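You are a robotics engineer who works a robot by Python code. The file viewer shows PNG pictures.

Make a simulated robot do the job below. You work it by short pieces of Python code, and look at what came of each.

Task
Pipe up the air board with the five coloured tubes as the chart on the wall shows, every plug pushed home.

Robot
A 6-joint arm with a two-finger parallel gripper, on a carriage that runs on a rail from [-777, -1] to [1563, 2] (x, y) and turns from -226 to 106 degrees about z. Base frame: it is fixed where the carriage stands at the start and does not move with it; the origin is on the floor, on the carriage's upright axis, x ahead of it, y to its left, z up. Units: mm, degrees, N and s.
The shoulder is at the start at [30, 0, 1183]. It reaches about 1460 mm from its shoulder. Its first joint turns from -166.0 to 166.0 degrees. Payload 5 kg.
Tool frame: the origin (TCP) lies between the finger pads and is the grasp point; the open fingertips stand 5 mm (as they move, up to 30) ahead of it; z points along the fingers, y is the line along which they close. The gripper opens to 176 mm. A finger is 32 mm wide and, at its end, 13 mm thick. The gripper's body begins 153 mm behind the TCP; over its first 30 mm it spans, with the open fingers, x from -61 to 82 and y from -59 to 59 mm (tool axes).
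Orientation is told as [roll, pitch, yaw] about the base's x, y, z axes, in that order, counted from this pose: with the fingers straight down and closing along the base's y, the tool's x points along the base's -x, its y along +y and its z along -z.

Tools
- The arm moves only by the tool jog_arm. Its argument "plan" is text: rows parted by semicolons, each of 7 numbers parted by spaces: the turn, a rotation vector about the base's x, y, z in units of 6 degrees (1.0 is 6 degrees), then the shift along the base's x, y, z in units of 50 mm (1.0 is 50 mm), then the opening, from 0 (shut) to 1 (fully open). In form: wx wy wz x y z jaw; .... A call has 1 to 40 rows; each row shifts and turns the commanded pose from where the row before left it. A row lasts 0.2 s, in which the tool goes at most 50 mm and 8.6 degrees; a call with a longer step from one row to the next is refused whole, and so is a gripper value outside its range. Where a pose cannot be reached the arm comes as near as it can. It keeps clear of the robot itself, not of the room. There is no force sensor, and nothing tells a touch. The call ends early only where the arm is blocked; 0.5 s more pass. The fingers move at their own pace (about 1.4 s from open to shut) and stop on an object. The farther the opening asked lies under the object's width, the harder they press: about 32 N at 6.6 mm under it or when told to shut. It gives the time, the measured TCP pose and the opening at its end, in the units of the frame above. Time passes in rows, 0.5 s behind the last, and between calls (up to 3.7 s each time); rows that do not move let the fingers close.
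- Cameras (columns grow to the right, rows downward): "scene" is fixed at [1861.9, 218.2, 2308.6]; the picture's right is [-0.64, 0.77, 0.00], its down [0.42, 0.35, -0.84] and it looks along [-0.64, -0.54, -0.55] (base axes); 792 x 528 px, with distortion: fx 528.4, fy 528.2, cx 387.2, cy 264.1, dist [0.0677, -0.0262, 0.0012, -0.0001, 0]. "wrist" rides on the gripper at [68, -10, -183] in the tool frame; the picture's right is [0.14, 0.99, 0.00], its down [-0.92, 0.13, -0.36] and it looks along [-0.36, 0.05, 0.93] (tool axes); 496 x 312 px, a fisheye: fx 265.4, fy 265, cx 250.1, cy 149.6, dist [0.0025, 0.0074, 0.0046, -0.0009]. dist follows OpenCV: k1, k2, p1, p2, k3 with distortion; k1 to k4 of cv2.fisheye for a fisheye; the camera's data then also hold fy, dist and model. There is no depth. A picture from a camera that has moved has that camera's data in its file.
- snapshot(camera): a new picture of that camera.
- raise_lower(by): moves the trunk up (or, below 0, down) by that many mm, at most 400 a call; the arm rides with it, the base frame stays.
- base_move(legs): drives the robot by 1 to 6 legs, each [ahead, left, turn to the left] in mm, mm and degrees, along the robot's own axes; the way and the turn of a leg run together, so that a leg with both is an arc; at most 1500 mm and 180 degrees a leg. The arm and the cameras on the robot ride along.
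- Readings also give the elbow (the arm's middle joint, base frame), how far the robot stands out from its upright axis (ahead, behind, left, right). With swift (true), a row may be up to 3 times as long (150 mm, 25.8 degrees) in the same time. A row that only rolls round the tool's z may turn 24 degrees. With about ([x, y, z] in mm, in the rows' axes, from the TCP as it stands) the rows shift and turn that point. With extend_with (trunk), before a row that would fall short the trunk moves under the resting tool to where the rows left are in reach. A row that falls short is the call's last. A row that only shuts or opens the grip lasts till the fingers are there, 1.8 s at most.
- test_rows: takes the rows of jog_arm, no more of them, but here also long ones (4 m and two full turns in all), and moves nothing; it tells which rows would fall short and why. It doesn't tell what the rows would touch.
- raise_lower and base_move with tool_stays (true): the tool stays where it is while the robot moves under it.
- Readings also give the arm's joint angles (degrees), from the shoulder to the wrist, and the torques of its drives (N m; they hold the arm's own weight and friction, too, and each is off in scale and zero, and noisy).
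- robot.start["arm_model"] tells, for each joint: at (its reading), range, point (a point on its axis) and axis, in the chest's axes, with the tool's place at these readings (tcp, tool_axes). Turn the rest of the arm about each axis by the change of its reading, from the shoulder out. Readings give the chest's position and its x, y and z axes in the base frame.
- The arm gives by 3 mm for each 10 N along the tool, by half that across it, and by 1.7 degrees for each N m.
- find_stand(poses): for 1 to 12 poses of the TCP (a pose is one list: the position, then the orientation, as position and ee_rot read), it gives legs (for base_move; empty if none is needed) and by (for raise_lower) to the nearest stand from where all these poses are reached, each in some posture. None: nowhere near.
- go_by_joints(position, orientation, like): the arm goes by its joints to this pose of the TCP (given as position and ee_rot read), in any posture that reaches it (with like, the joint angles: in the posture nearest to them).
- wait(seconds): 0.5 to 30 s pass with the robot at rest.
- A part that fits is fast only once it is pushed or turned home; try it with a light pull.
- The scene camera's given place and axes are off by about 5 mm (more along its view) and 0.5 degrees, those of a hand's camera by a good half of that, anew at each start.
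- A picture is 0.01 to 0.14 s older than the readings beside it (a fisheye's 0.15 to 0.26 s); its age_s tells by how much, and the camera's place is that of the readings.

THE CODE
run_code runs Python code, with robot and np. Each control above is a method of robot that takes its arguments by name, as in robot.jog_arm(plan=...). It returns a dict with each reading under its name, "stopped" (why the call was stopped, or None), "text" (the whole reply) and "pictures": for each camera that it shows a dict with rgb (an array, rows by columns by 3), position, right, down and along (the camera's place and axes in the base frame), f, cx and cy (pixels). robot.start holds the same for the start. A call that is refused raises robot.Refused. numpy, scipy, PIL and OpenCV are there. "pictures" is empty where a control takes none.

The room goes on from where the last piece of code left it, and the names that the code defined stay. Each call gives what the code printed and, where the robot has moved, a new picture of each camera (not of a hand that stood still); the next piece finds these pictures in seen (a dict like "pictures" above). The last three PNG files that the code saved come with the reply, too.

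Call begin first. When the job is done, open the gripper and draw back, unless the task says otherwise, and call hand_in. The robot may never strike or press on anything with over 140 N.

Request:
begin()

```text
The code runs in /workdir/runs/start0.
clock: 0.0
position: [468.2, -234.8, 1722.7]
ee_rot: [0.0, 0.0, 0.0]
opening: 175.8
joint angles: [28.2, 3.4, 0.0, 63.3, 0.0, 113.4, -28.2]
joint torques: [0.54, -22.28, -0.39, -14.59, 0.02, -0.03, 0.02]
elbow: [104.1, -37.5, 1826.5]
trunk travel left (down, up): [-150.0, 200.0]
robot x, y, heading: [1.5, 1.8, -0.1]
stands out: [1793.0, 1007.0, 365.0, 355.0]
chest position: [0.6, -0.8, 1183.4]
chest axes: [[1.0, 0.0, 0.0], [0.0, 1.0, 0.0], [0.0, 0.0, 1.0]]
at 0 s; pictures: scene, wrist
```

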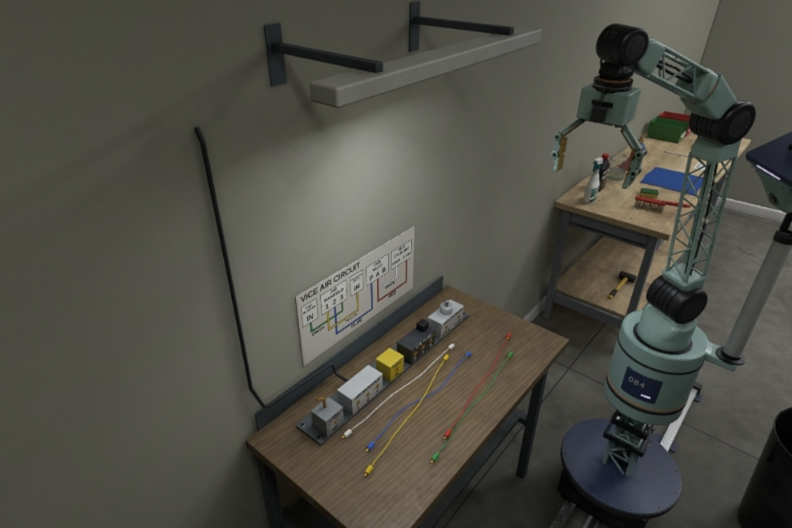

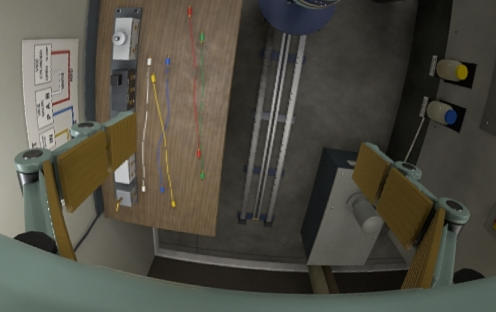

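```python
import numpy as np, cv2
from PIL import Image
s=robot.start
for k,v in s.items():
    if k!='pictures': print(k, v)
for c,p in s['pictures'].items():
    print(c,{k:v for k,v in p.items() if k!='rgb'})
im=Image.fromarray(s['pictures']['scene']['rgb'])
im.crop((270,210,580,490)).resize((1240,1120),Image.LANCZOS).save('a.png')
Image.fromarray(s['pictures']['wrist']['rgb']).resize((1488,936),Image.LANCZOS).save('b.png')
```

```text
stopped None
text clock: 0.0
position: [468.2, -234.8, 1722.7]
ee_rot: [0.0, 0.0, 0.0]
opening: 175.8
joint angles: [28.2, 3.4, 0.0, 63.3, 0.0, 113.4, -28.2]
joint torques: [0.54, -22.28, -0.39, -14.59, 0.02, -0.03, 0.02]
elbow: [104.1, -37.5, 1826.5]
trunk travel left (down, up): [-150.0, 200.0]
robot x, y, heading: [1.5, 1.8, -0.1]
stands out: [1793.0, 1007.0, 365.0, 355.0]
chest position: [0.6, -0.8, 1183.4]
chest axes: [[1.0, 0.0, 0.0], [0.0, 1.0, 0.0], [0.0, 0.0, 1.0]]
clock 0.0
position [468.2, -234.8, 1722.7]
ee_rot [0.0, 0.0, 0.0]
opening 175.8
joint angles [28.2, 3.4, 0.0, 63.3, 0.0, 113.4, -28.2]
joint torques [0.54, -22.28, -0.39, -14.59, 0.02, -0.03, 0.02]
elbow [104.1, -37.5, 1826.5]
trunk travel left (down, up) [-150.0, 200.0]
robot x, y, heading [1.5, 1.8, -0.1]
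stands out [1793.0, 1007.0, 365.0, 355.0]
chest position [0.6, -0.8, 1183.4]
chest axes [[1.0, 0.0, 0.0], [0.0, 1.0, 0.0], [0.0, 0.0, 1.0]]
arm_model {'at': [28.24, 3.36, 0.0, 63.28, 0.0, 113.35, -28.24], 'range': [[-164.0, 164.0], [-84.0, 118.0], [0.0, 0.0], [2.0, 147.0], [-164.0, 164.0], [-115.0, 115.0], [-172.0, 172.0]], 'point': [[30.0, 0.0, -178.0], [30.0, 0.0, 0.0], [40.1, -5.4, 194.5], [103.1, -39.3, 645.8], [209.2, -96.2, 746.8], [467.8, -235.2, 873.7], [467.8, -235.2, 803.7]], 'axis': [[0.0, 0.0, -1.0], [0.4732, 0.8809, 0.0], [0.0, 0.0, 0.0], [0.4732, 0.8809, 0.0], [0.8087, -0.4344, 0.3965], [0.4732, 0.8809, -0.0001], [0.0, -0.0001, -1.0]], 'slides': [False, False, False, False, False, False, False], 'tcp': [467.9, -235.2, 540.7], 'tool_axes': [[-1.0, 0.0, 0.0], [0.0, 1.0, -0.0001], [0.0, -0.0001, -1.0]]}
scene {'position': array([1861.9,  218.2, 2308.6]), 'right': array([-0.6439,  0.7651,  0.    ]), 'down': array([ 0.4175,  0.3514, -0.838 ]), 'along': array([-0.6411, -0.5396, -0.5457]), 'f': 528.4, 'cx': 387.2, 'cy': 264.1, 'fy': 528.2, 'dist': array([ 0.0677, -0.0262,  0.0012, -0.0001,  0.    ]), 'model': 'radial', 'age_s': 0.045}
wrist {'position': array([ 400.5, -244.3, 1905.6]), 'right': array([-1.397e-01,  9.902e-01,  3.000e-04]), 'down': array([0.9234, 0.1301, 0.3611]), 'along': array([ 0.3575,  0.0508, -0.9325]), 'f': 265.4, 'cx': 250.1, 'cy': 149.6, 'fy': 265.0, 'dist': array([ 0.0025,  0.0074,  0.0046, -0.0009]), 'model': 'fisheye', 'age_s': 0.232}
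at 0 s; pictures: a.png, b.png
```

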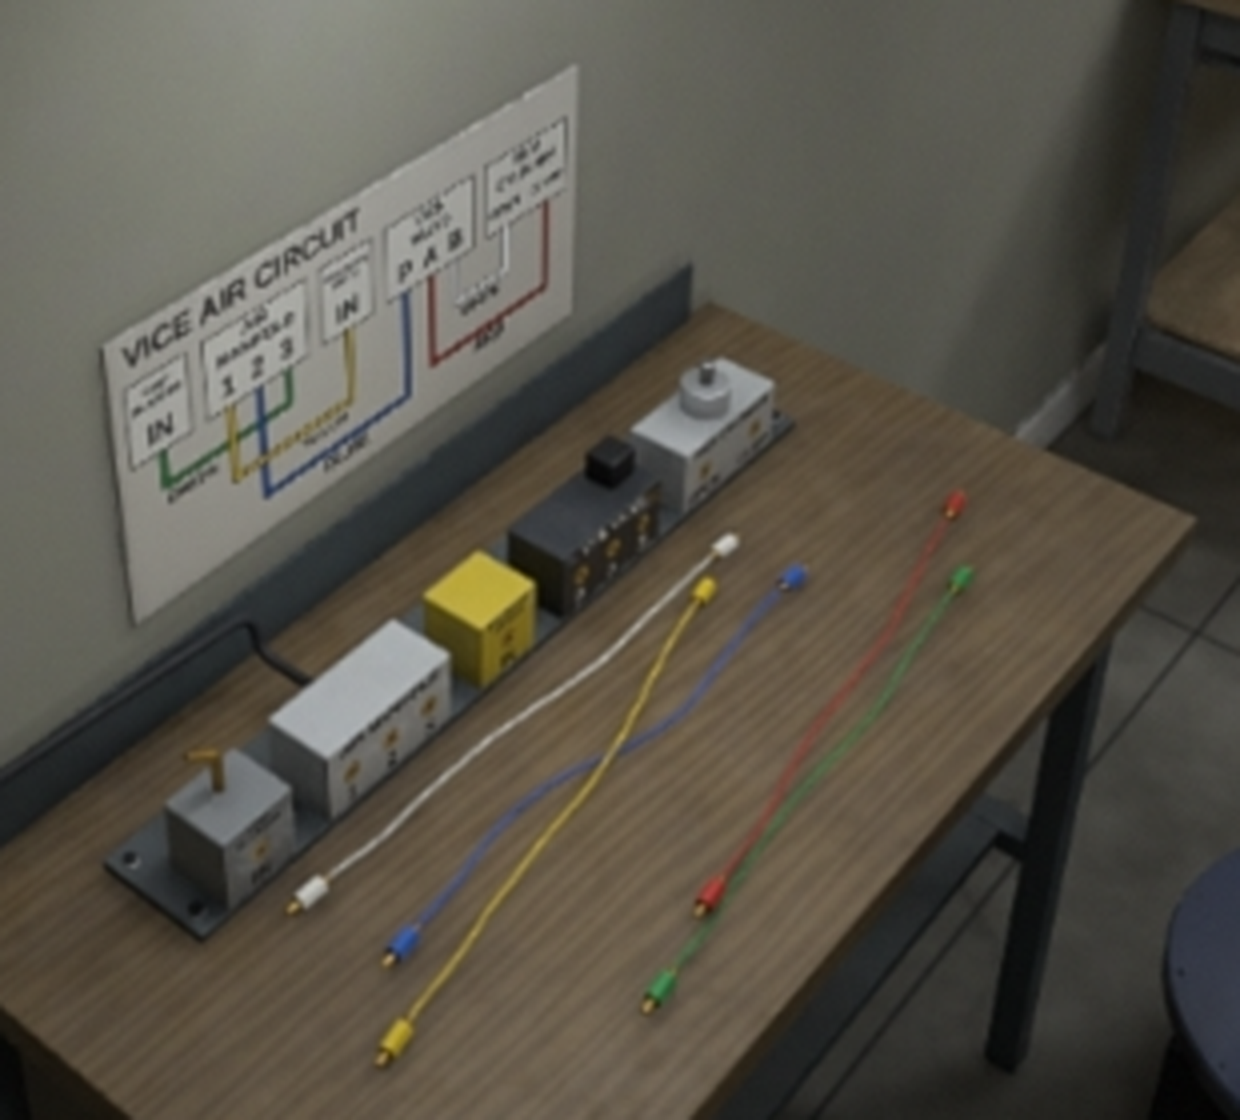

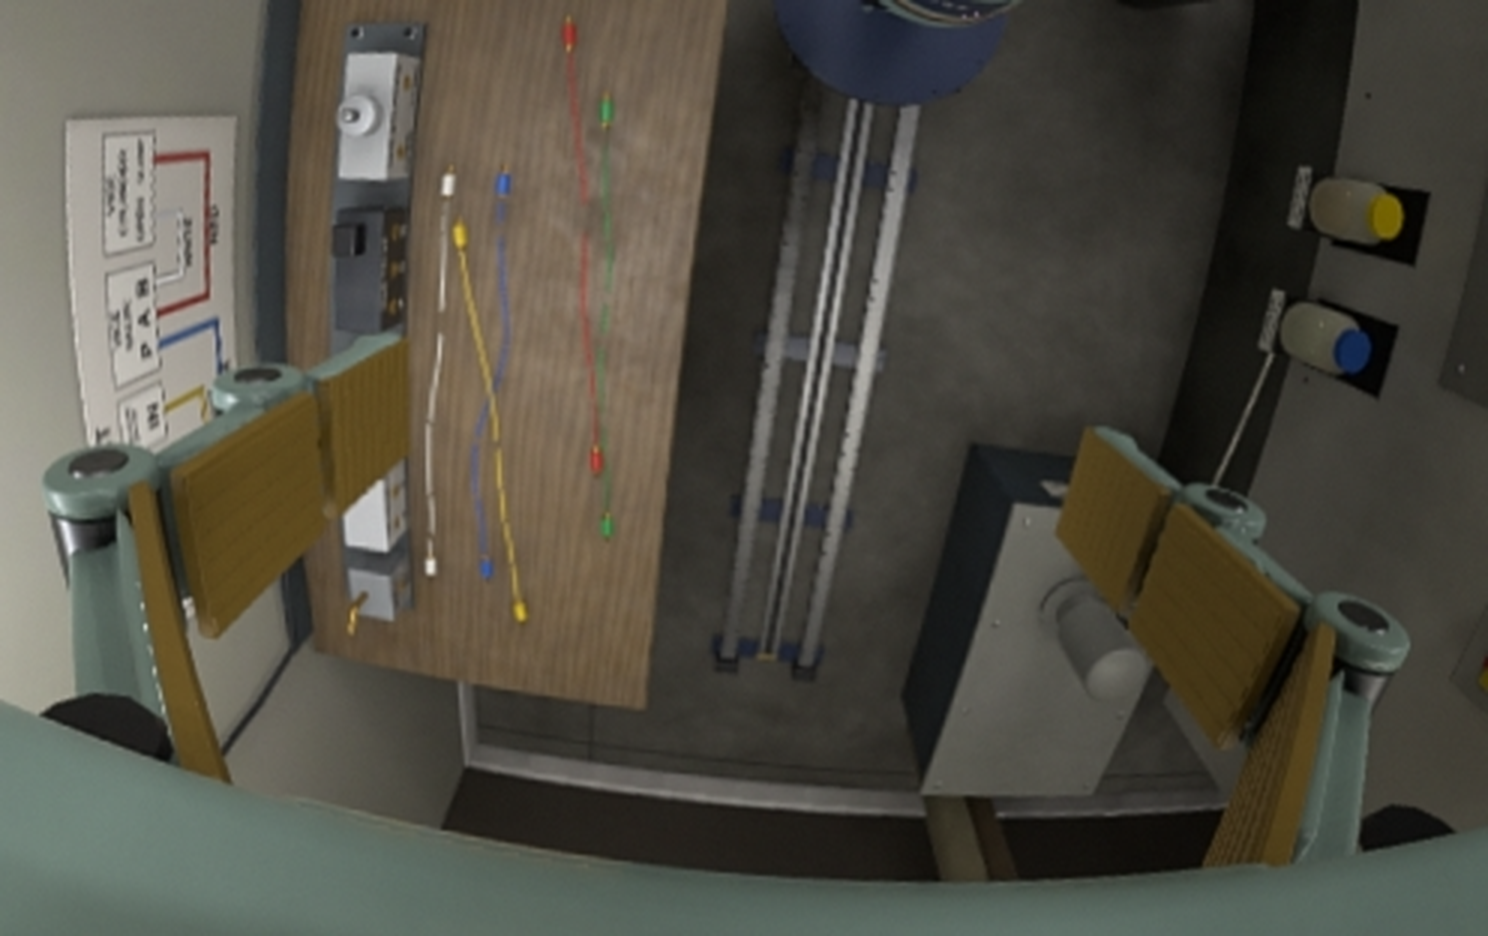

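```python
from scipy.spatial.transform import Rotation as Rot
from scipy.optimize import least_squares
import time, copy
def camR(p):
    M=np.array([p['right'],p['down'],p['along']],float).T
    u,_,vt=np.linalg.svd(M); return u@vt
def Kof(p): return np.array([[p['f'],0,p['cx']],[0,p['fy'],p['cy']],[0,0,1.]])
def ray(p,uv):
    uv=np.array(uv,float).reshape(-1,1,2)
    if p['model']=='fisheye':
        n=cv2.fisheye.undistortPoints(uv,Kof(p),np.array(p['dist'],float))
    else:
        n=cv2.undistortPoints(uv,Kof(p),np.array(p['dist'],float))
    n=n.reshape(-1,2); d=np.c_[n,np.ones(len(n))]; d/=np.linalg.norm(d,axis=1)[:,None]
    d=d@camR(p).T
    return d[0] if len(d)==1 else d
def proj(p,X):
    X=np.array(X,float).reshape(-1,3); c=(X-p['position'])@camR(p)
    if p['model']=='fisheye':
        r=np.hypot(c[:,0],c[:,1]); th=np.arctan2(r,c[:,2]); k=p['dist']
        td=th*(1+k[0]*th**2+k[1]*th**4+k[2]*th**6+k[3]*th**8)
        s=td/np.maximum(r,1e-9)
        uv=np.c_[p['f']*c[:,0]*s+p['cx'],p['fy']*c[:,1]*s+p['cy']]
    else:
        uv=cv2.projectPoints(c,np.zeros(3),np.zeros(3),Kof(p),np.array(p['dist'],float))[0].reshape(-1,2)
    return uv[0] if len(uv)==1 else uv
def tri(obs):
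    A=np.zeros((3,3));b=np.zeros(3)
    for p,uv in obs:
        d=ray(p,uv);M=np.eye(3)-np.outer(d,d);A+=M;b+=M@p['position']
    X=np.linalg.solve(A,b)
    r=least_squares(lambda X:np.concatenate([proj(p,X)-uv for p,uv in obs]),X)
    return r.x,r.fun
def onplane(p,uv,val,ax=2):
    d=ray(p,uv);t=(val-p['position'][ax])/d[ax];return p['position']+t*d
np.set_printoptions(precision=1,suppress=True,linewidth=150)
S0=s['pictures']['scene'];W0=s['pictures']['wrist']
def sa(x,y): return np.array([270+(x+.5)/4-.5,210+(y+.5)/4-.5])
def wb(x,y): return np.array([(x+.5)/3-.5,(y+.5)/3-.5])
pts={'w1':((725,546),(448,185)),'w2':((311,892),(431,567)),'b1':((793,577),(504,184)),'b2':((403,943),(487,569)),'y1':((705,591),(460,236)),'y2':((396,1038),(519,611)),'r1':((956,505),(570,36)),'r2':((711,894),(596,460)),'g1':((961,579),(606,110)),'g2':((660,989),(607,526)),'cyl':((707,370),(348,116)),'chartTR':((577,66),(66,119)),'chartBR':((574,313),(237,117))}
for k,(a,b) in pts.items():
    print(k,*tri([(S0,sa(*a)),(W0,wb(*b))]))
```

```text
w1 [ 475.1 -627.3  877.6] [-2.3 -1.5  2.8 -0.3]
w2 [1051.3 -642.7  882.6] [-1.5 -1.2  2.7 -0.6]
b1 [ 468.5 -550.2  875.8] [-2.2 -1.2  2.6 -0.3]
b2 [1039.5 -551.   881.3] [-1.4 -1.   2.5 -0.6]
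y1 [ 542.4 -604.4  878.2] [-2.3 -1.5  2.9 -0.4]
y2 [1107.5 -497.9  880.1] [-1.5 -1.   2.8 -0.6]
r1 [ 266.7 -485.   872. ] [-2.6 -1.1  2.7 -0.3]
r2 [ 837.  -391.5  876.5] [-1.9 -0.9  2.7 -0.5]
g1 [ 360.  -426.2  869.9] [-2.5 -1.   2.7 -0.4]
g2 [ 938.7 -369.1  876.5] [-1.6 -0.8  2.6 -0.5]
cyl [ 388.8 -718.6 1006.2] [-2.4 -2.   2.8 -0.2]
chartTR [ 388.1 -893.9 1302. ] [-1.9 -3.   2.8  0. ]
chartBR [ 390.  -887.9 1001.9] [-2.1 -2.3  2.9 -0.1]
at 0 s; pictures: none, as the robot has not moved
```

```python
for nm,uv in {'brL':(275,48),'brR':(414,20),'hosetop':(198,129)}.items(): print(nm,onplane(S0,uv,-895,1))
b=onplane(S0,(275,48),-895,1); print('arm end',onplane(S0,(382,67),b[0],0))
b2=onplane(S0,(414,20),-895,1); print('arm end',onplane(S0,(514,31),b2[0],0))
for uv in [(311,84),(335,90),(541,30),(335,107)]:
    print(uv,onplane(S0,uv,b[2]-20), onplane(S0,uv,b[2]-60))
for uv in [(247,441),(568,340),(447,286),(346,527)]: print('table',onplane(S0,uv,868))
print(robot.find_stand(poses=[[1107,-498,880,0,0,0],[267,-485,880,0,0,-180],[837,-391,880,0,0,0],[330,-660,920,0,0,-90],[1050,-660,920,0,0,-90]]))
```

```text
brL [ 969.9 -895.  2035.4]
brR [ 408.3 -895.  2034.7]
hosetop [1219.7 -895.  1895.7]
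arm end [ 969.9 -547.  2042.7]
arm end [ 408.3 -544.2 2039.2]
(311, 84) [1089.5 -641.1 2015.4] [ 984.2 -758.3 1975.4]
(335, 90) [1089.3 -570.7 2015.4] [ 983.9 -678.3 1975.4]
(541, 30) [ 216.8 -554.9 2015.4] [  -7.7 -660.4 1975.4]
(335, 107) [1171.2 -489.5 2015.4] [1077.  -586.1 1975.4]
table [1276.7 -874.2  868. ]
table [ 128.4 -280.4  868. ]
table [ 132.8 -870.3  868. ]
table [1278.1 -424.2  868. ]
{'stopped': None, 'text': 'legs: [[373.7, 0.5, 0.0]]\nby: 0.0', 'legs': [[373.7, 0.5, 0.0]], 'by': 0.0, 'pictures': {}}
at 0 s; pictures: scene, wrist
```

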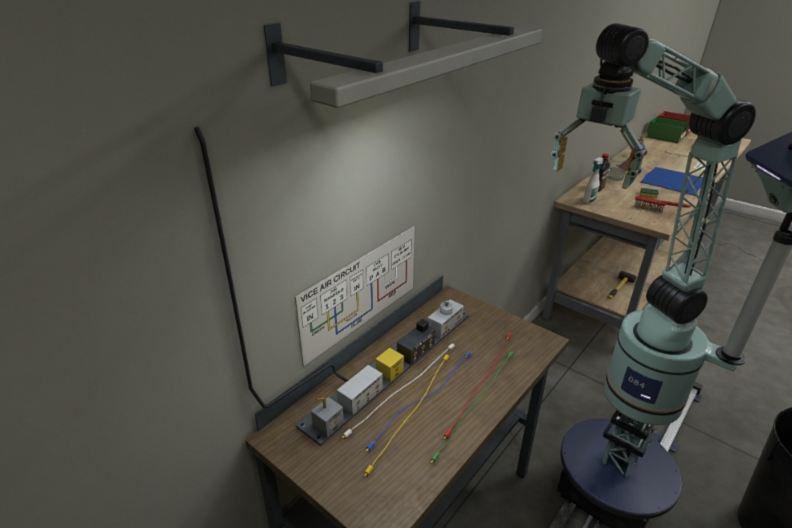

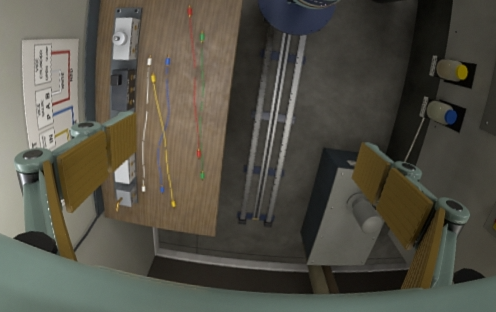

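```python
R0=np.diag([-1.,1,-1])
def Rof(e): return Rot.from_euler('xyz',e,degrees=True).as_matrix()@R0
def eof(R): return Rot.from_matrix(R@R0.T).as_euler('xyz',degrees=True)
class St: pass
st=St(); st.last=s; st.jaw=1.0
def upd(r):
    st.last=r; st.p=np.array(r['position'],float); st.R=Rof(r['ee_rot']); st.open=r['opening']
    return r
upd(s)
def show(r=None):
    r=r or st.last
    print('t',r['clock'],'p',r['position'],'e',r['ee_rot'],'open',r['opening'],'j',r['joint angles'],'stop',r['stopped'])
def mkrows(dp,dw,jaw,step=40,astep=7,n=None):
    dp=np.array(dp,float);dw=np.array(dw,float)
    n=n or max(1,int(np.ceil(max(np.linalg.norm(dp)/step,np.linalg.norm(dw)/astep))))
    return [list(dw/n/6)+list(dp/n/50)+[jaw]]*n
def txt(rows): return '; '.join(' '.join('%.5f'%v for v in r) for r in rows)
def jog(rows,**k):
    for i in range(0,len(rows),40):
        r=upd(robot.jog_arm(plan=txt(rows[i:i+40]),**k))
        st.jaw=rows[min(i+39,len(rows)-1)][6]
        if r['stopped']: print('STOPPED',r['stopped'],r['text']); break
    return r
def goto(p=None,e=None,jaw=None,step=40,astep=7,pause=0,R=None):
    jaw=st.jaw if jaw is None else jaw
    dp=np.zeros(3) if p is None else np.array(p,float)-st.p
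    if e is not None: R=Rof(e)
    dw=np.zeros(3) if R is None else np.degrees(Rot.from_matrix(R@st.R.T).as_rotvec())
    return jog(mkrows(dp,dw,jaw,step,astep)+[[0]*6+[jaw]]*pause)
r=upd(robot.base_move(legs=[[600,0,0]])); print(r['text'])
rows=mkrows(np.array([700,-480,1250])-st.p,[0,0,-90],1.0)
print(robot.test_rows(plan=txt(rows))['text'])
```

```text
clock: 3.4
position: [1066.9, -233.8, 1723.5]
ee_rot: [0.1, 0.1, 0.0]
opening: 175.8
joint angles: [28.2, 3.5, 0.0, 63.2, -0.1, 113.6, -28.2]
joint torques: [0.63, -23.44, -0.09, -14.99, 0.05, -0.11, 0.06]
elbow: [701.4, -41.8, 1829.5]
trunk travel left (down, up): [-150.0, 200.0]
robot x, y, heading: [601.0, 0.5, 0.0]
stands out: [1194.0, 1606.0, 365.0, 355.0]
chest position: [598.8, 1.0, 1183.2]
chest axes: [[1.0, 0.0016, -0.0003], [-0.0016, 1.0, 0.0], [0.0003, 0.0, 1.0]]
would fall short: row 4, 5, 6, 7, 8, 9, 10, 11, 12, 13, 14, 15, 16, 17 (row 4: the arm would meet the robot's body; short by 36.0 mm and 5.0 degrees; another posture of the arm reaches the last pose; with extend_with the robot looks for a place from which the rows are in reach)
at 3 s; pictures: scene, wrist
```

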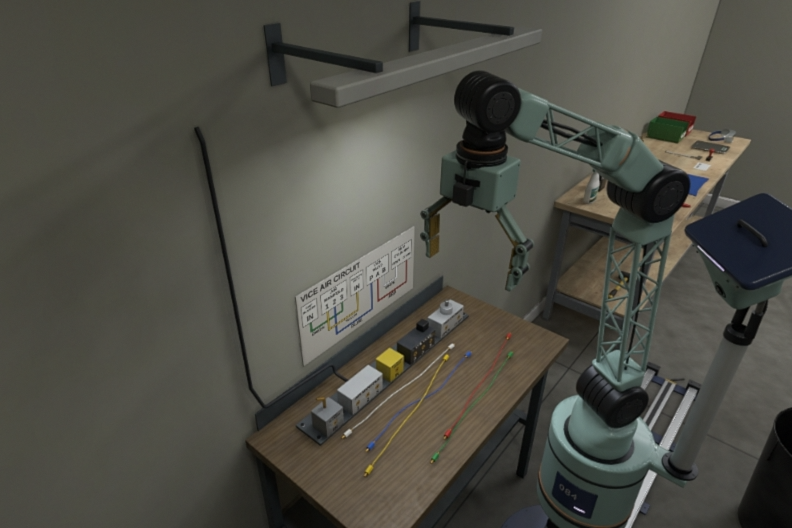

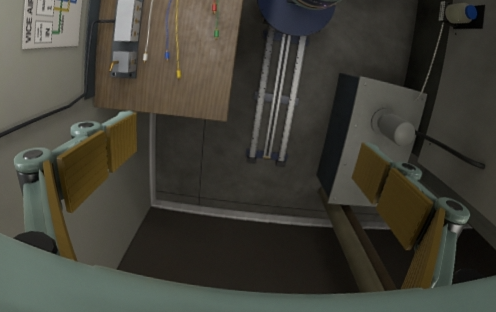

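```python
def pathrows(wps,jaw=None,step=40,astep=7):
    jaw=st.jaw if jaw is None else jaw
    p=st.p.copy();R=st.R.copy();rows=[]
    for q,e in wps:
        Rn=R if e is None else Rof(e); q=p if q is None else np.array(q,float)
        rows+=mkrows(q-p,np.degrees(Rot.from_matrix(Rn@R.T).as_rotvec()),jaw,step,astep); p=q;R=Rn
    return rows
rows=pathrows([([1100,-330,1300],[0,0,-40]),([720,-560,1200],[0,0,-90])])
t=robot.test_rows(plan=txt(rows));print(t)
```

```text
{'stopped': None, 'text': 'every row is in reach', 'every row is in reach': '', 'pictures': {}}
at 3 s; pictures: scene, wrist
```

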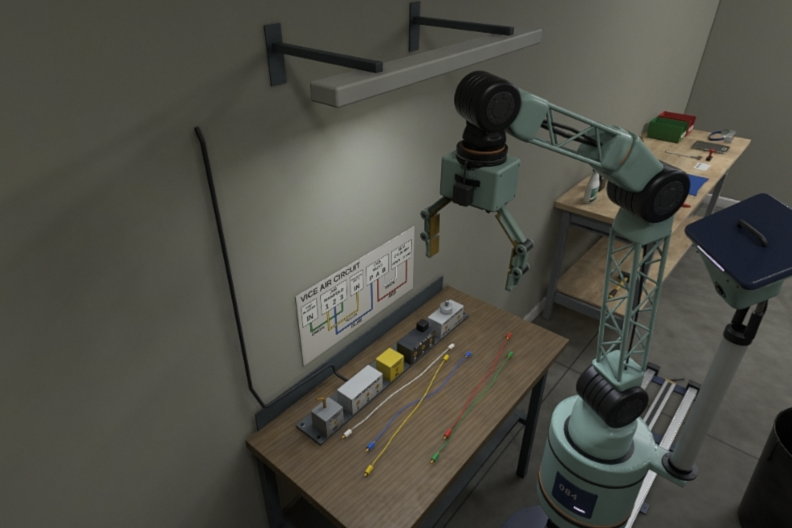

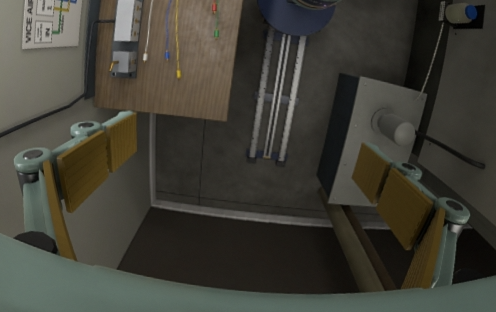

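```python
jog(rows);show()
shots={}
def snap(name=None,cam='wrist'):
    r=robot.snapshot(camera=cam); p=r['pictures'][cam]
    p['tp']=st.p.copy();p['tR']=st.R.copy();p['open']=st.open
    if name: shots[name]=p
    return p
def save(p,fn='a.png',box=None,z=3,marks=None,gamma=1.0,grid=0):
    a=p['rgb'];h,w=a.shape[:2]
    box=box or (0,0,w,h); box=[int(round(v)) for v in box]
    im=Image.fromarray(a).crop(box); im=np.array(im.resize((im.width*z,im.height*z),Image.BICUBIC))
    if gamma!=1: im=(255*(im/255.)**gamma).astype(np.uint8)
    if grid:
        for x in range((box[0]//grid+1)*grid,box[2],grid):
            X=int((x-box[0]+.5)*z); cv2.line(im,(X,0),(X,8),(0,255,255),1); cv2.putText(im,str(x),(X-12,20),0,.4,(0,255,255),1)
        for y in range((box[1]//grid+1)*grid,box[3],grid):
            Y=int((y-box[1]+.5)*z); cv2.line(im,(0,Y),(8,Y),(0,255,255),1); cv2.putText(im,str(y),(10,Y+4),0,.4,(0,255,255),1)
    if marks is not None:
        for m in np.array(marks).reshape(-1,2):
            c=(int(round((m[0]-box[0]+.5)*z-.5)),int(round((m[1]-box[1]+.5)*z-.5)))
            cv2.drawMarker(im,c,(255,0,255),cv2.MARKER_CROSS,9,1)
    if fn: Image.fromarray(im).save(fn)
    return im
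p=snap('o1'); print({k:v for k,v in p.items() if k!='rgb'}); save(p)
```

```text
t 8.5 p [718.8, -558.8, 1198.9] e [0.3, 0.1, -89.7] open 175.8 j [81.1, 12.4, 0.0, 118.7, 0.4, 49.0, 8.4] stop None
{'position': array([ 709.9, -492.7, 1381.9]), 'right': array([1. , 0.1, 0. ]), 'down': array([ 0.1, -0.9,  0.4]), 'along': array([ 0.1, -0.4, -0.9]), 'f': 265.4, 'cx': 250.1, 'cy': 149.6, 'fy': 265.0, 'dist': array([ 0.,  0.,  0., -0.]), 'model': 'fisheye', 'age_s': 0.255, 'tp': array([ 718.8, -558.8, 1198.9]), 'tR': array([[-0.,  1.,  0.],
       [ 1.,  0.,  0.],
       [ 0.,  0., -1.]]), 'open': 175.8}
at 8 s; pictures: scene, wrist, a.png
```

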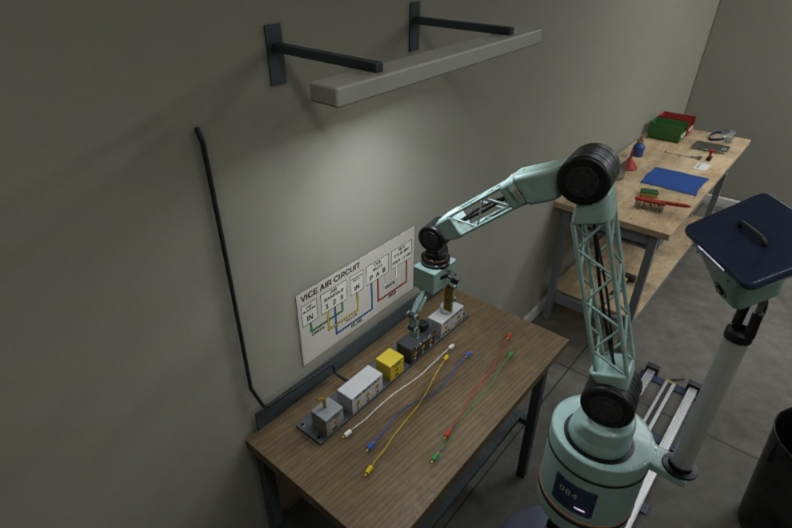

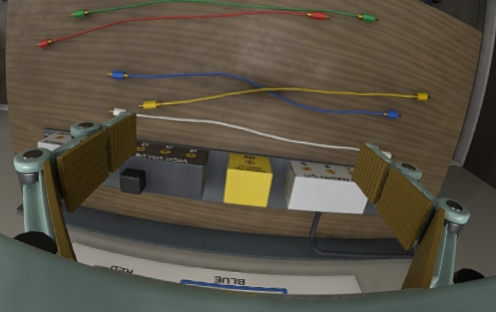

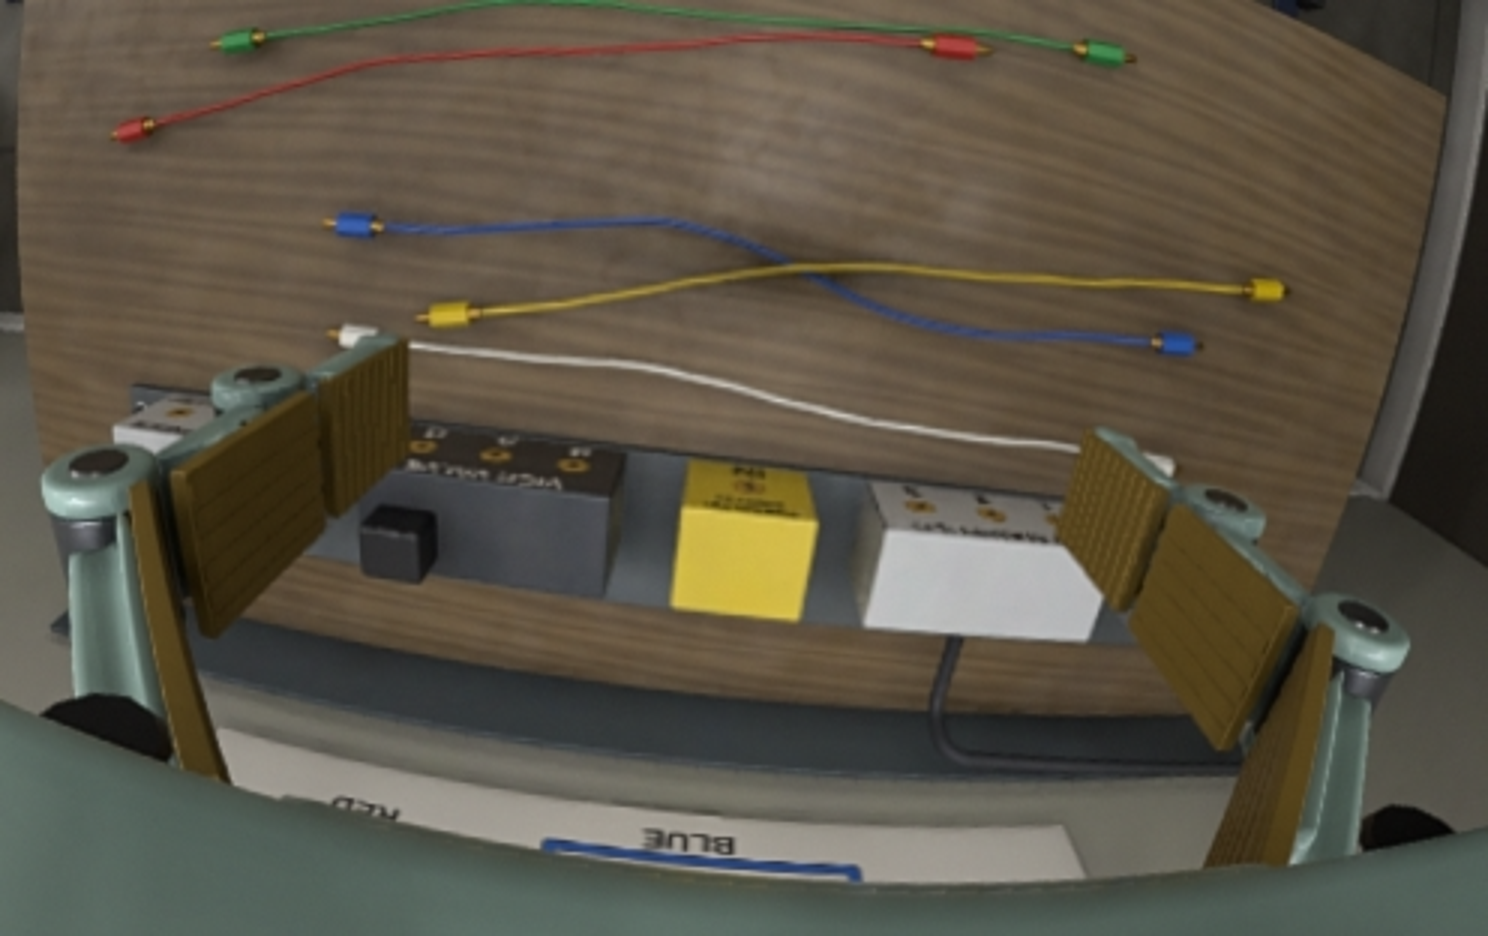

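```python
def Rt(yaw=-90,tx=0,ty=0): return Rot.from_euler('x',tx,degrees=True).as_matrix()@Rot.from_euler('y',ty,degrees=True).as_matrix()@Rof([0,0,yaw])
def trygo(p,R,**k):
    rows=pathrows([(p,eof(R))],**k)
    t=robot.test_rows(plan=txt(rows[:40]))['text']
    if 'every row' not in t: print('NO',t); return None
    return jog(rows)
trygo([690,-700,1200],Rt(-90,-52));show()
p=snap('chart'); im=save(p,None); Image.fromarray(im[::-1,::-1]).save('a.png')
```

```text
NO would fall short: row 6, 7, 8 (row 6: the arm can't take that pose from this posture; short by 7.0 mm and 2.0 degrees; another posture of the arm reaches the last pose; with extend_with the robot looks for a place from which the rows are in reach)
t 8.5 p [718.8, -558.8, 1198.9] e [0.3, 0.1, -89.7] open 175.8 j [81.1, 12.4, 0.0, 118.7, 0.4, 49.0, 8.4] stop None
at 8 s; pictures: scene, wrist, a.png
```

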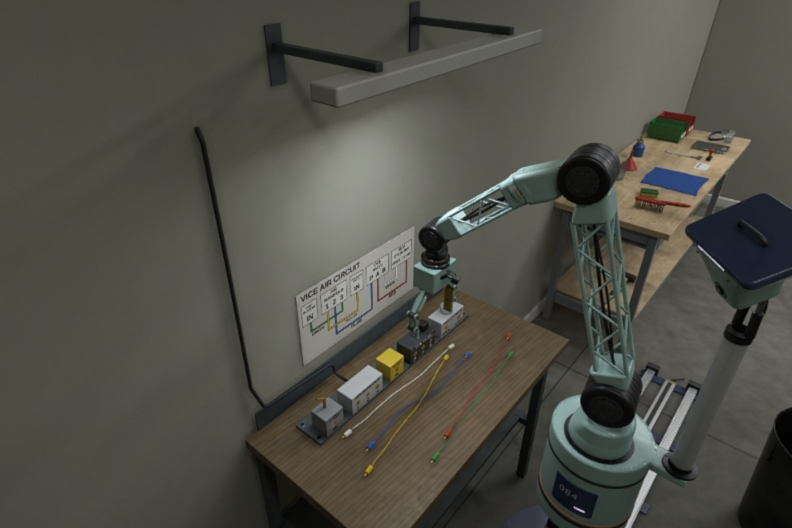

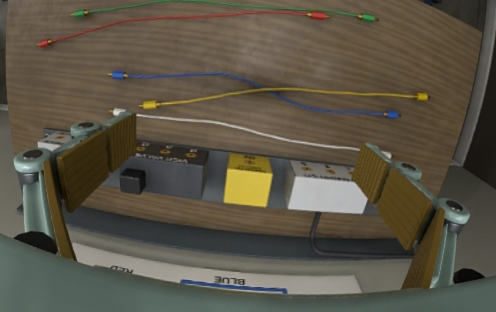

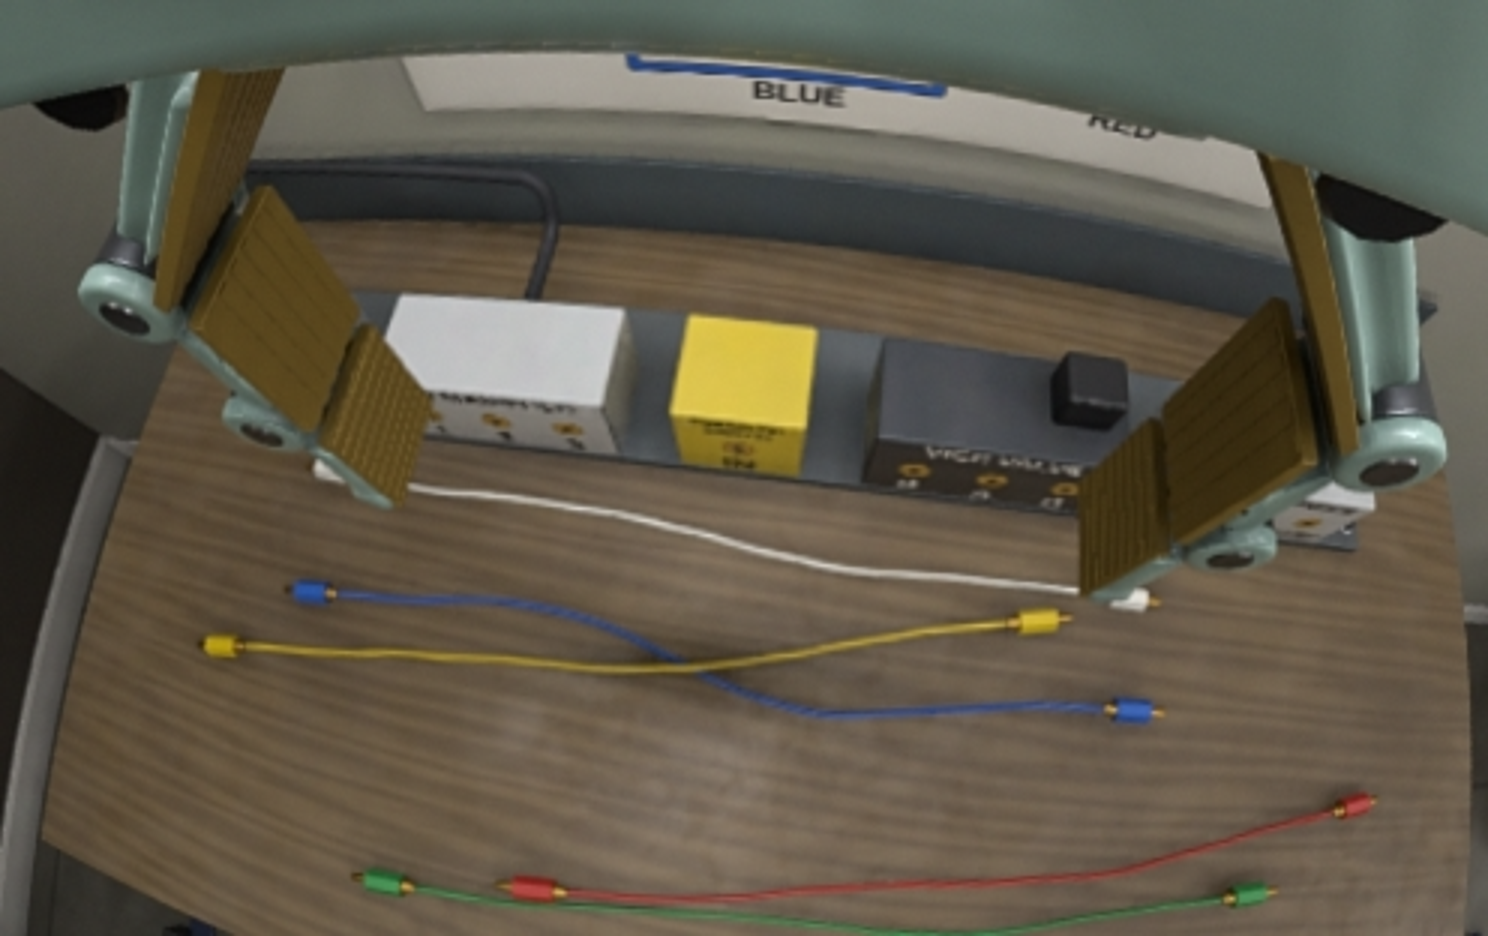

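```python
for wps in [[([600,-560,1200],[0,0,-90]),([600,-700,1200],eof(Rt(-90,-52)))],
            [([690,-740,1280],eof(Rt(-90,-40)))],
            [([690,-720,1300],eof(Rt(-90,-45)))],
            [([690,-740,1230],eof(Rt(-90,-42)))]]:
    print(robot.test_rows(plan=txt(pathrows(wps)))['text'])
```

```text
would fall short: row 9, 10, 11 (row 9: the arm can't take that pose from this posture; short by 8.0 mm and 3.0 degrees; another posture of the arm reaches the last pose; with extend_with the robot looks for a place from which the rows are in reach)
every row is in reach
every row is in reach
every row is in reach
at 8 s; pictures: scene, wrist
```

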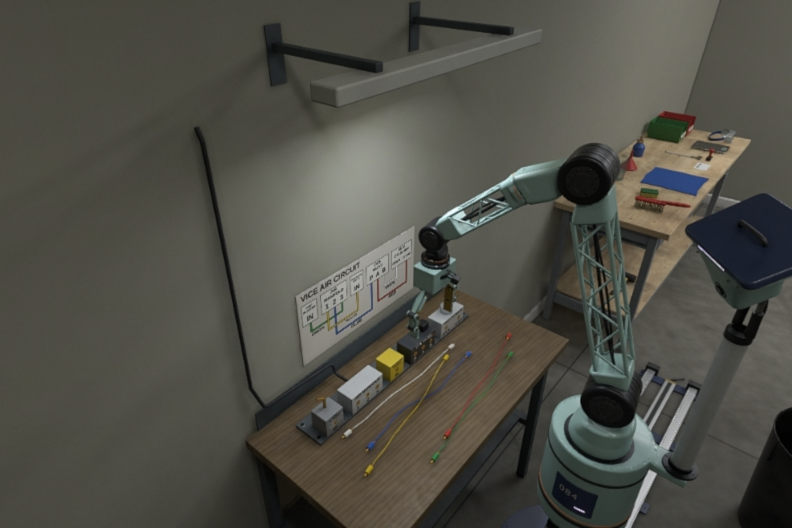

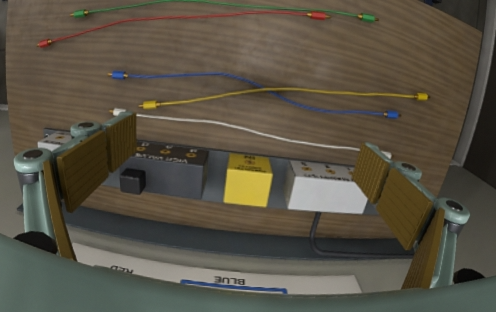

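```python
trygo([690,-720,1300],Rt(-90,-45));show()
def savef(p,fn='a.png',**k):
    im=save(p,None,**k); Image.fromarray(im[::-1,::-1]).save(fn)
p=snap('chart'); savef(p)
```

```text
t 10.9 p [689.5, -721.1, 1301.5] e [0.0, -45.1, -90.3] open 175.8 j [82.7, 6.2, 0.0, 126.7, -67.9, 6.0, 73.3] stop None
at 11 s; pictures: scene, wrist, a.png
```

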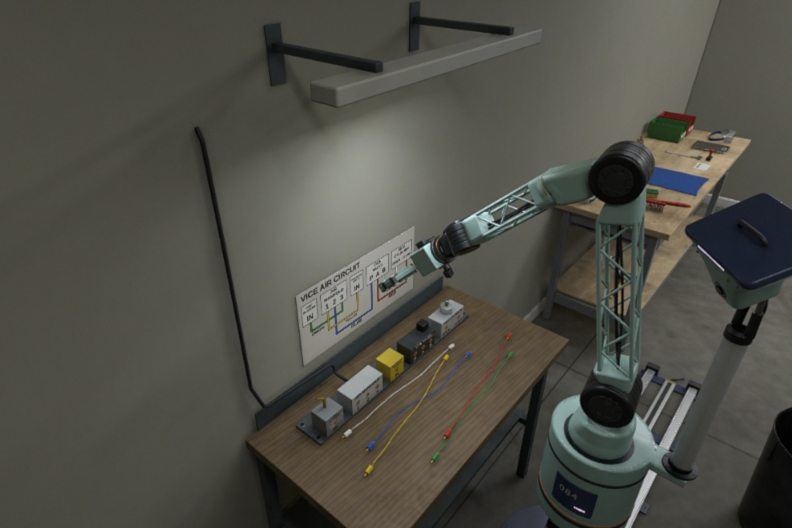

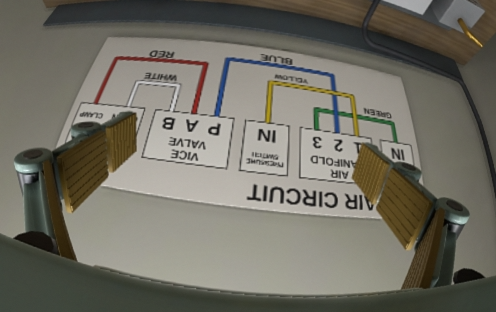

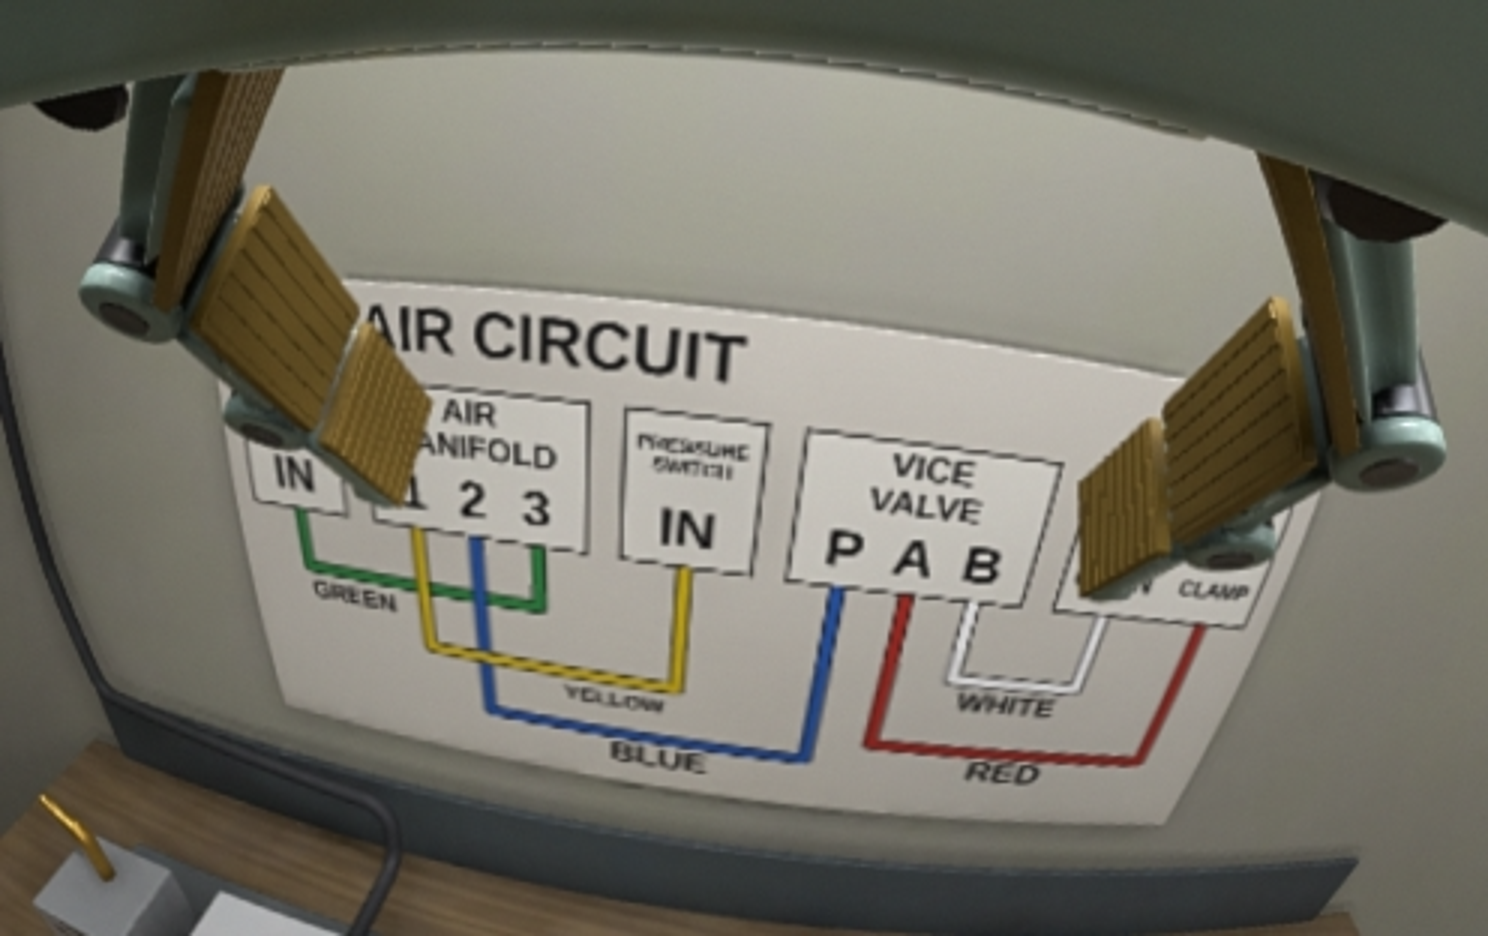

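```python
trygo([700,-600,1280],Rt(-90,0));show()
r=upd(robot.raise_lower(by=-130));print(r['text'])
trygo([1000,-610,1010],Rt(-90,-20));show()
p=snap('b1'); savef(p)
```

```text
t 13.4 p [701.3, -599.9, 1279.7] e [0.1, -0.3, -90.0] open 175.8 j [83.4, 11.5, 0.0, 108.6, 0.2, 59.5, 6.7] stop None
clock: 15.5
position: [700.1, -600.3, 1149.2]
ee_rot: [0.1, 0.2, -90.1]
opening: 175.8
joint angles: [83.4, 11.8, 0.0, 108.5, 0.1, 59.8, 6.8]
joint torques: [-0.18, -31.37, -0.45, -16.45, 0.11, 0.0, 0.19]
elbow: [649.6, -174.7, 1681.0]
trunk travel left (down, up): [-20.0, 330.0]
robot x, y, heading: [598.3, 0.9, 0.1]
stands out: [1195.0, 1605.0, 365.0, 662.0]
chest position: [597.8, 0.4, 1052.4]
chest axes: [[1.0, 0.0016, 0.0], [-0.0016, 1.0, 0.0001], [0.0, -0.0001, 1.0]]
t 17.8 p [1000.4, -610.5, 1008.3] e [-0.6, -20.1, -90.1] open 175.8 j [52.9, 21.2, 0.0, 117.2, -27.2, 28.4, 59.8] stop None
at 18 s; pictures: scene, wrist, a.png
```

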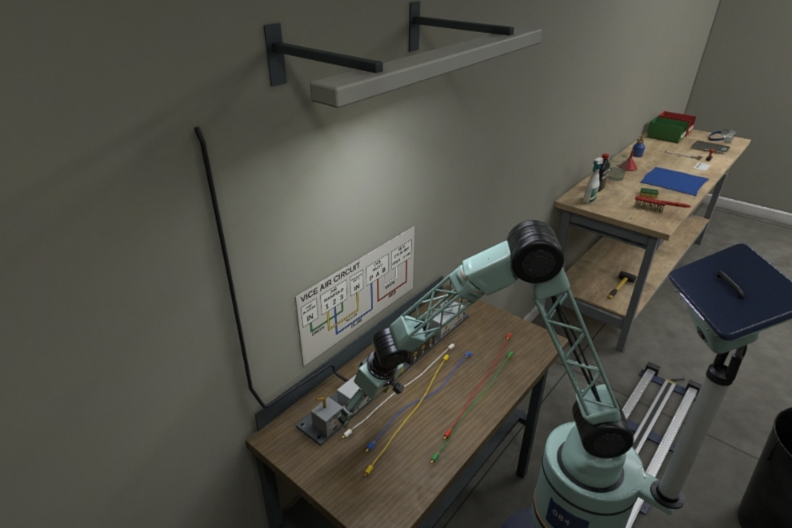

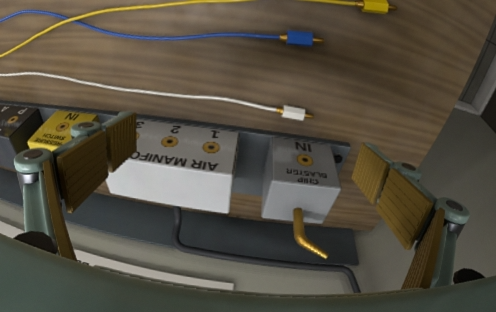

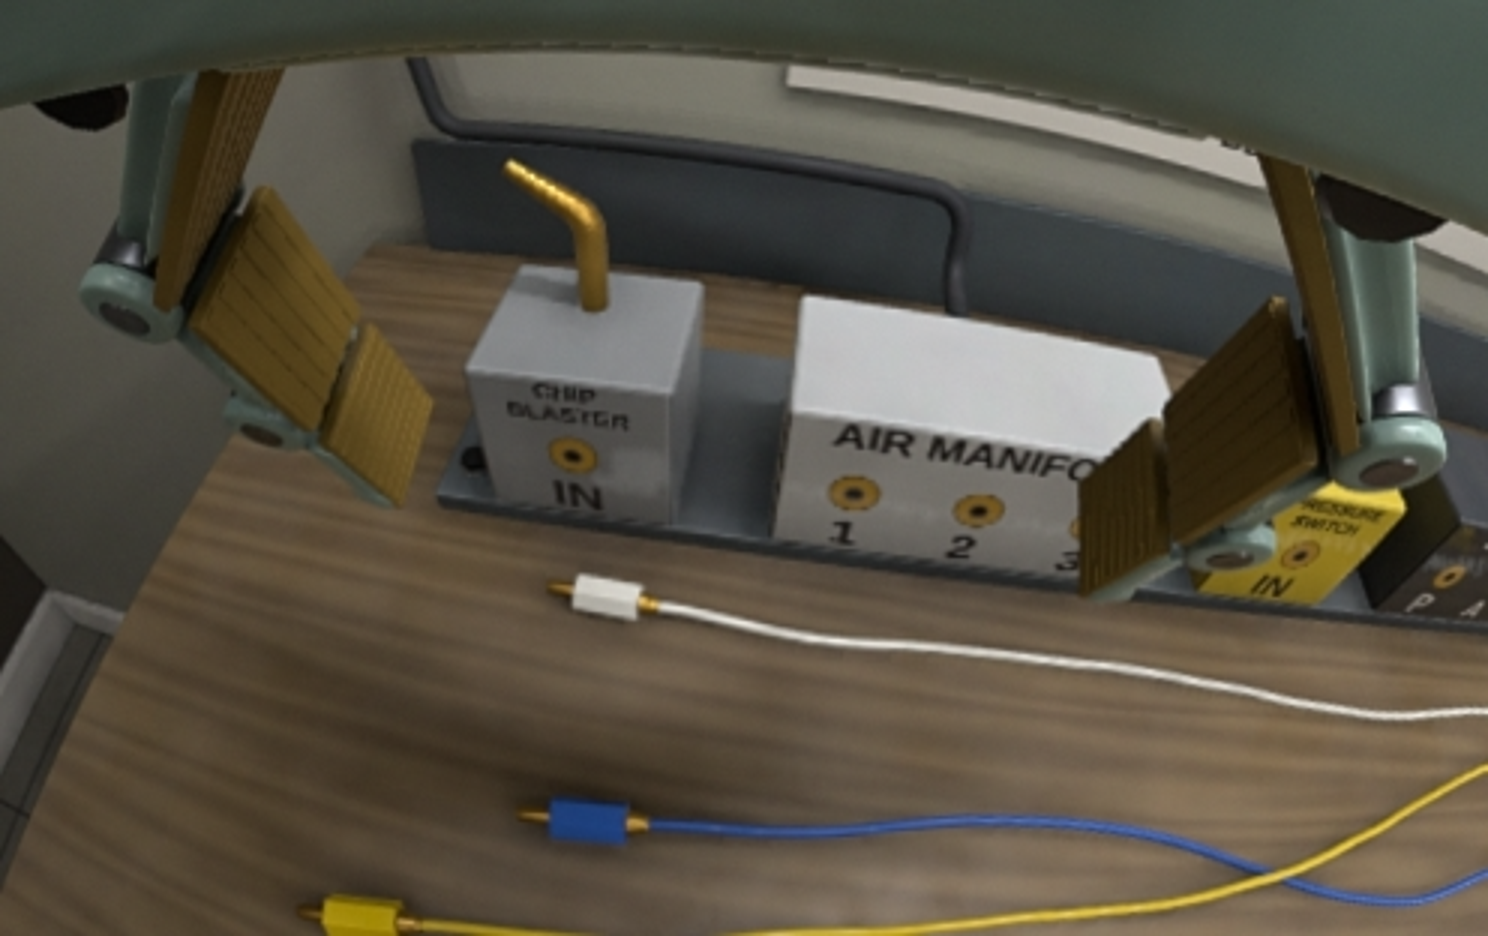

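```python
for nm,x in [('b2',860),('b3',720),('b4',570),('b5',420)]:
    trygo([x,-635,1010],Rt(-90,-20),step=30); robot.wait(seconds=0.5); show(); snap(nm)
savef(shots['b2'],'a.png');savef(shots['b4'],'b.png');savef(shots['b5'],'c.png')
```

```text
t 19.4 p [859.8, -634.5, 1011.4] e [0.7, -20.0, -89.9] open 175.8 j [66.6, 17.3, 0.0, 123.5, -19.6, 21.5, 40.4] stop None
t 21.4 p [719.4, -634.7, 1010.9] e [0.5, -20.0, -89.9] open 175.8 j [80.5, 14.7, 0.0, 128.0, -9.0, 17.7, 17.5] stop None
t 23.3 p [569.3, -634.9, 1008.8] e [-0.2, -20.1, -90.2] open 175.8 j [96.5, 14.5, 0.0, 128.8, 7.0, 16.7, -12.5] stop None
t 25.3 p [417.6, -636.8, 1009.3] e [-0.3, -20.0, -90.1] open 175.8 j [111.7, 17.1, 0.0, 124.2, 19.2, 21.0, -38.4] stop None
at 26 s; pictures: scene, wrist, a.png, b.png, c.png
```

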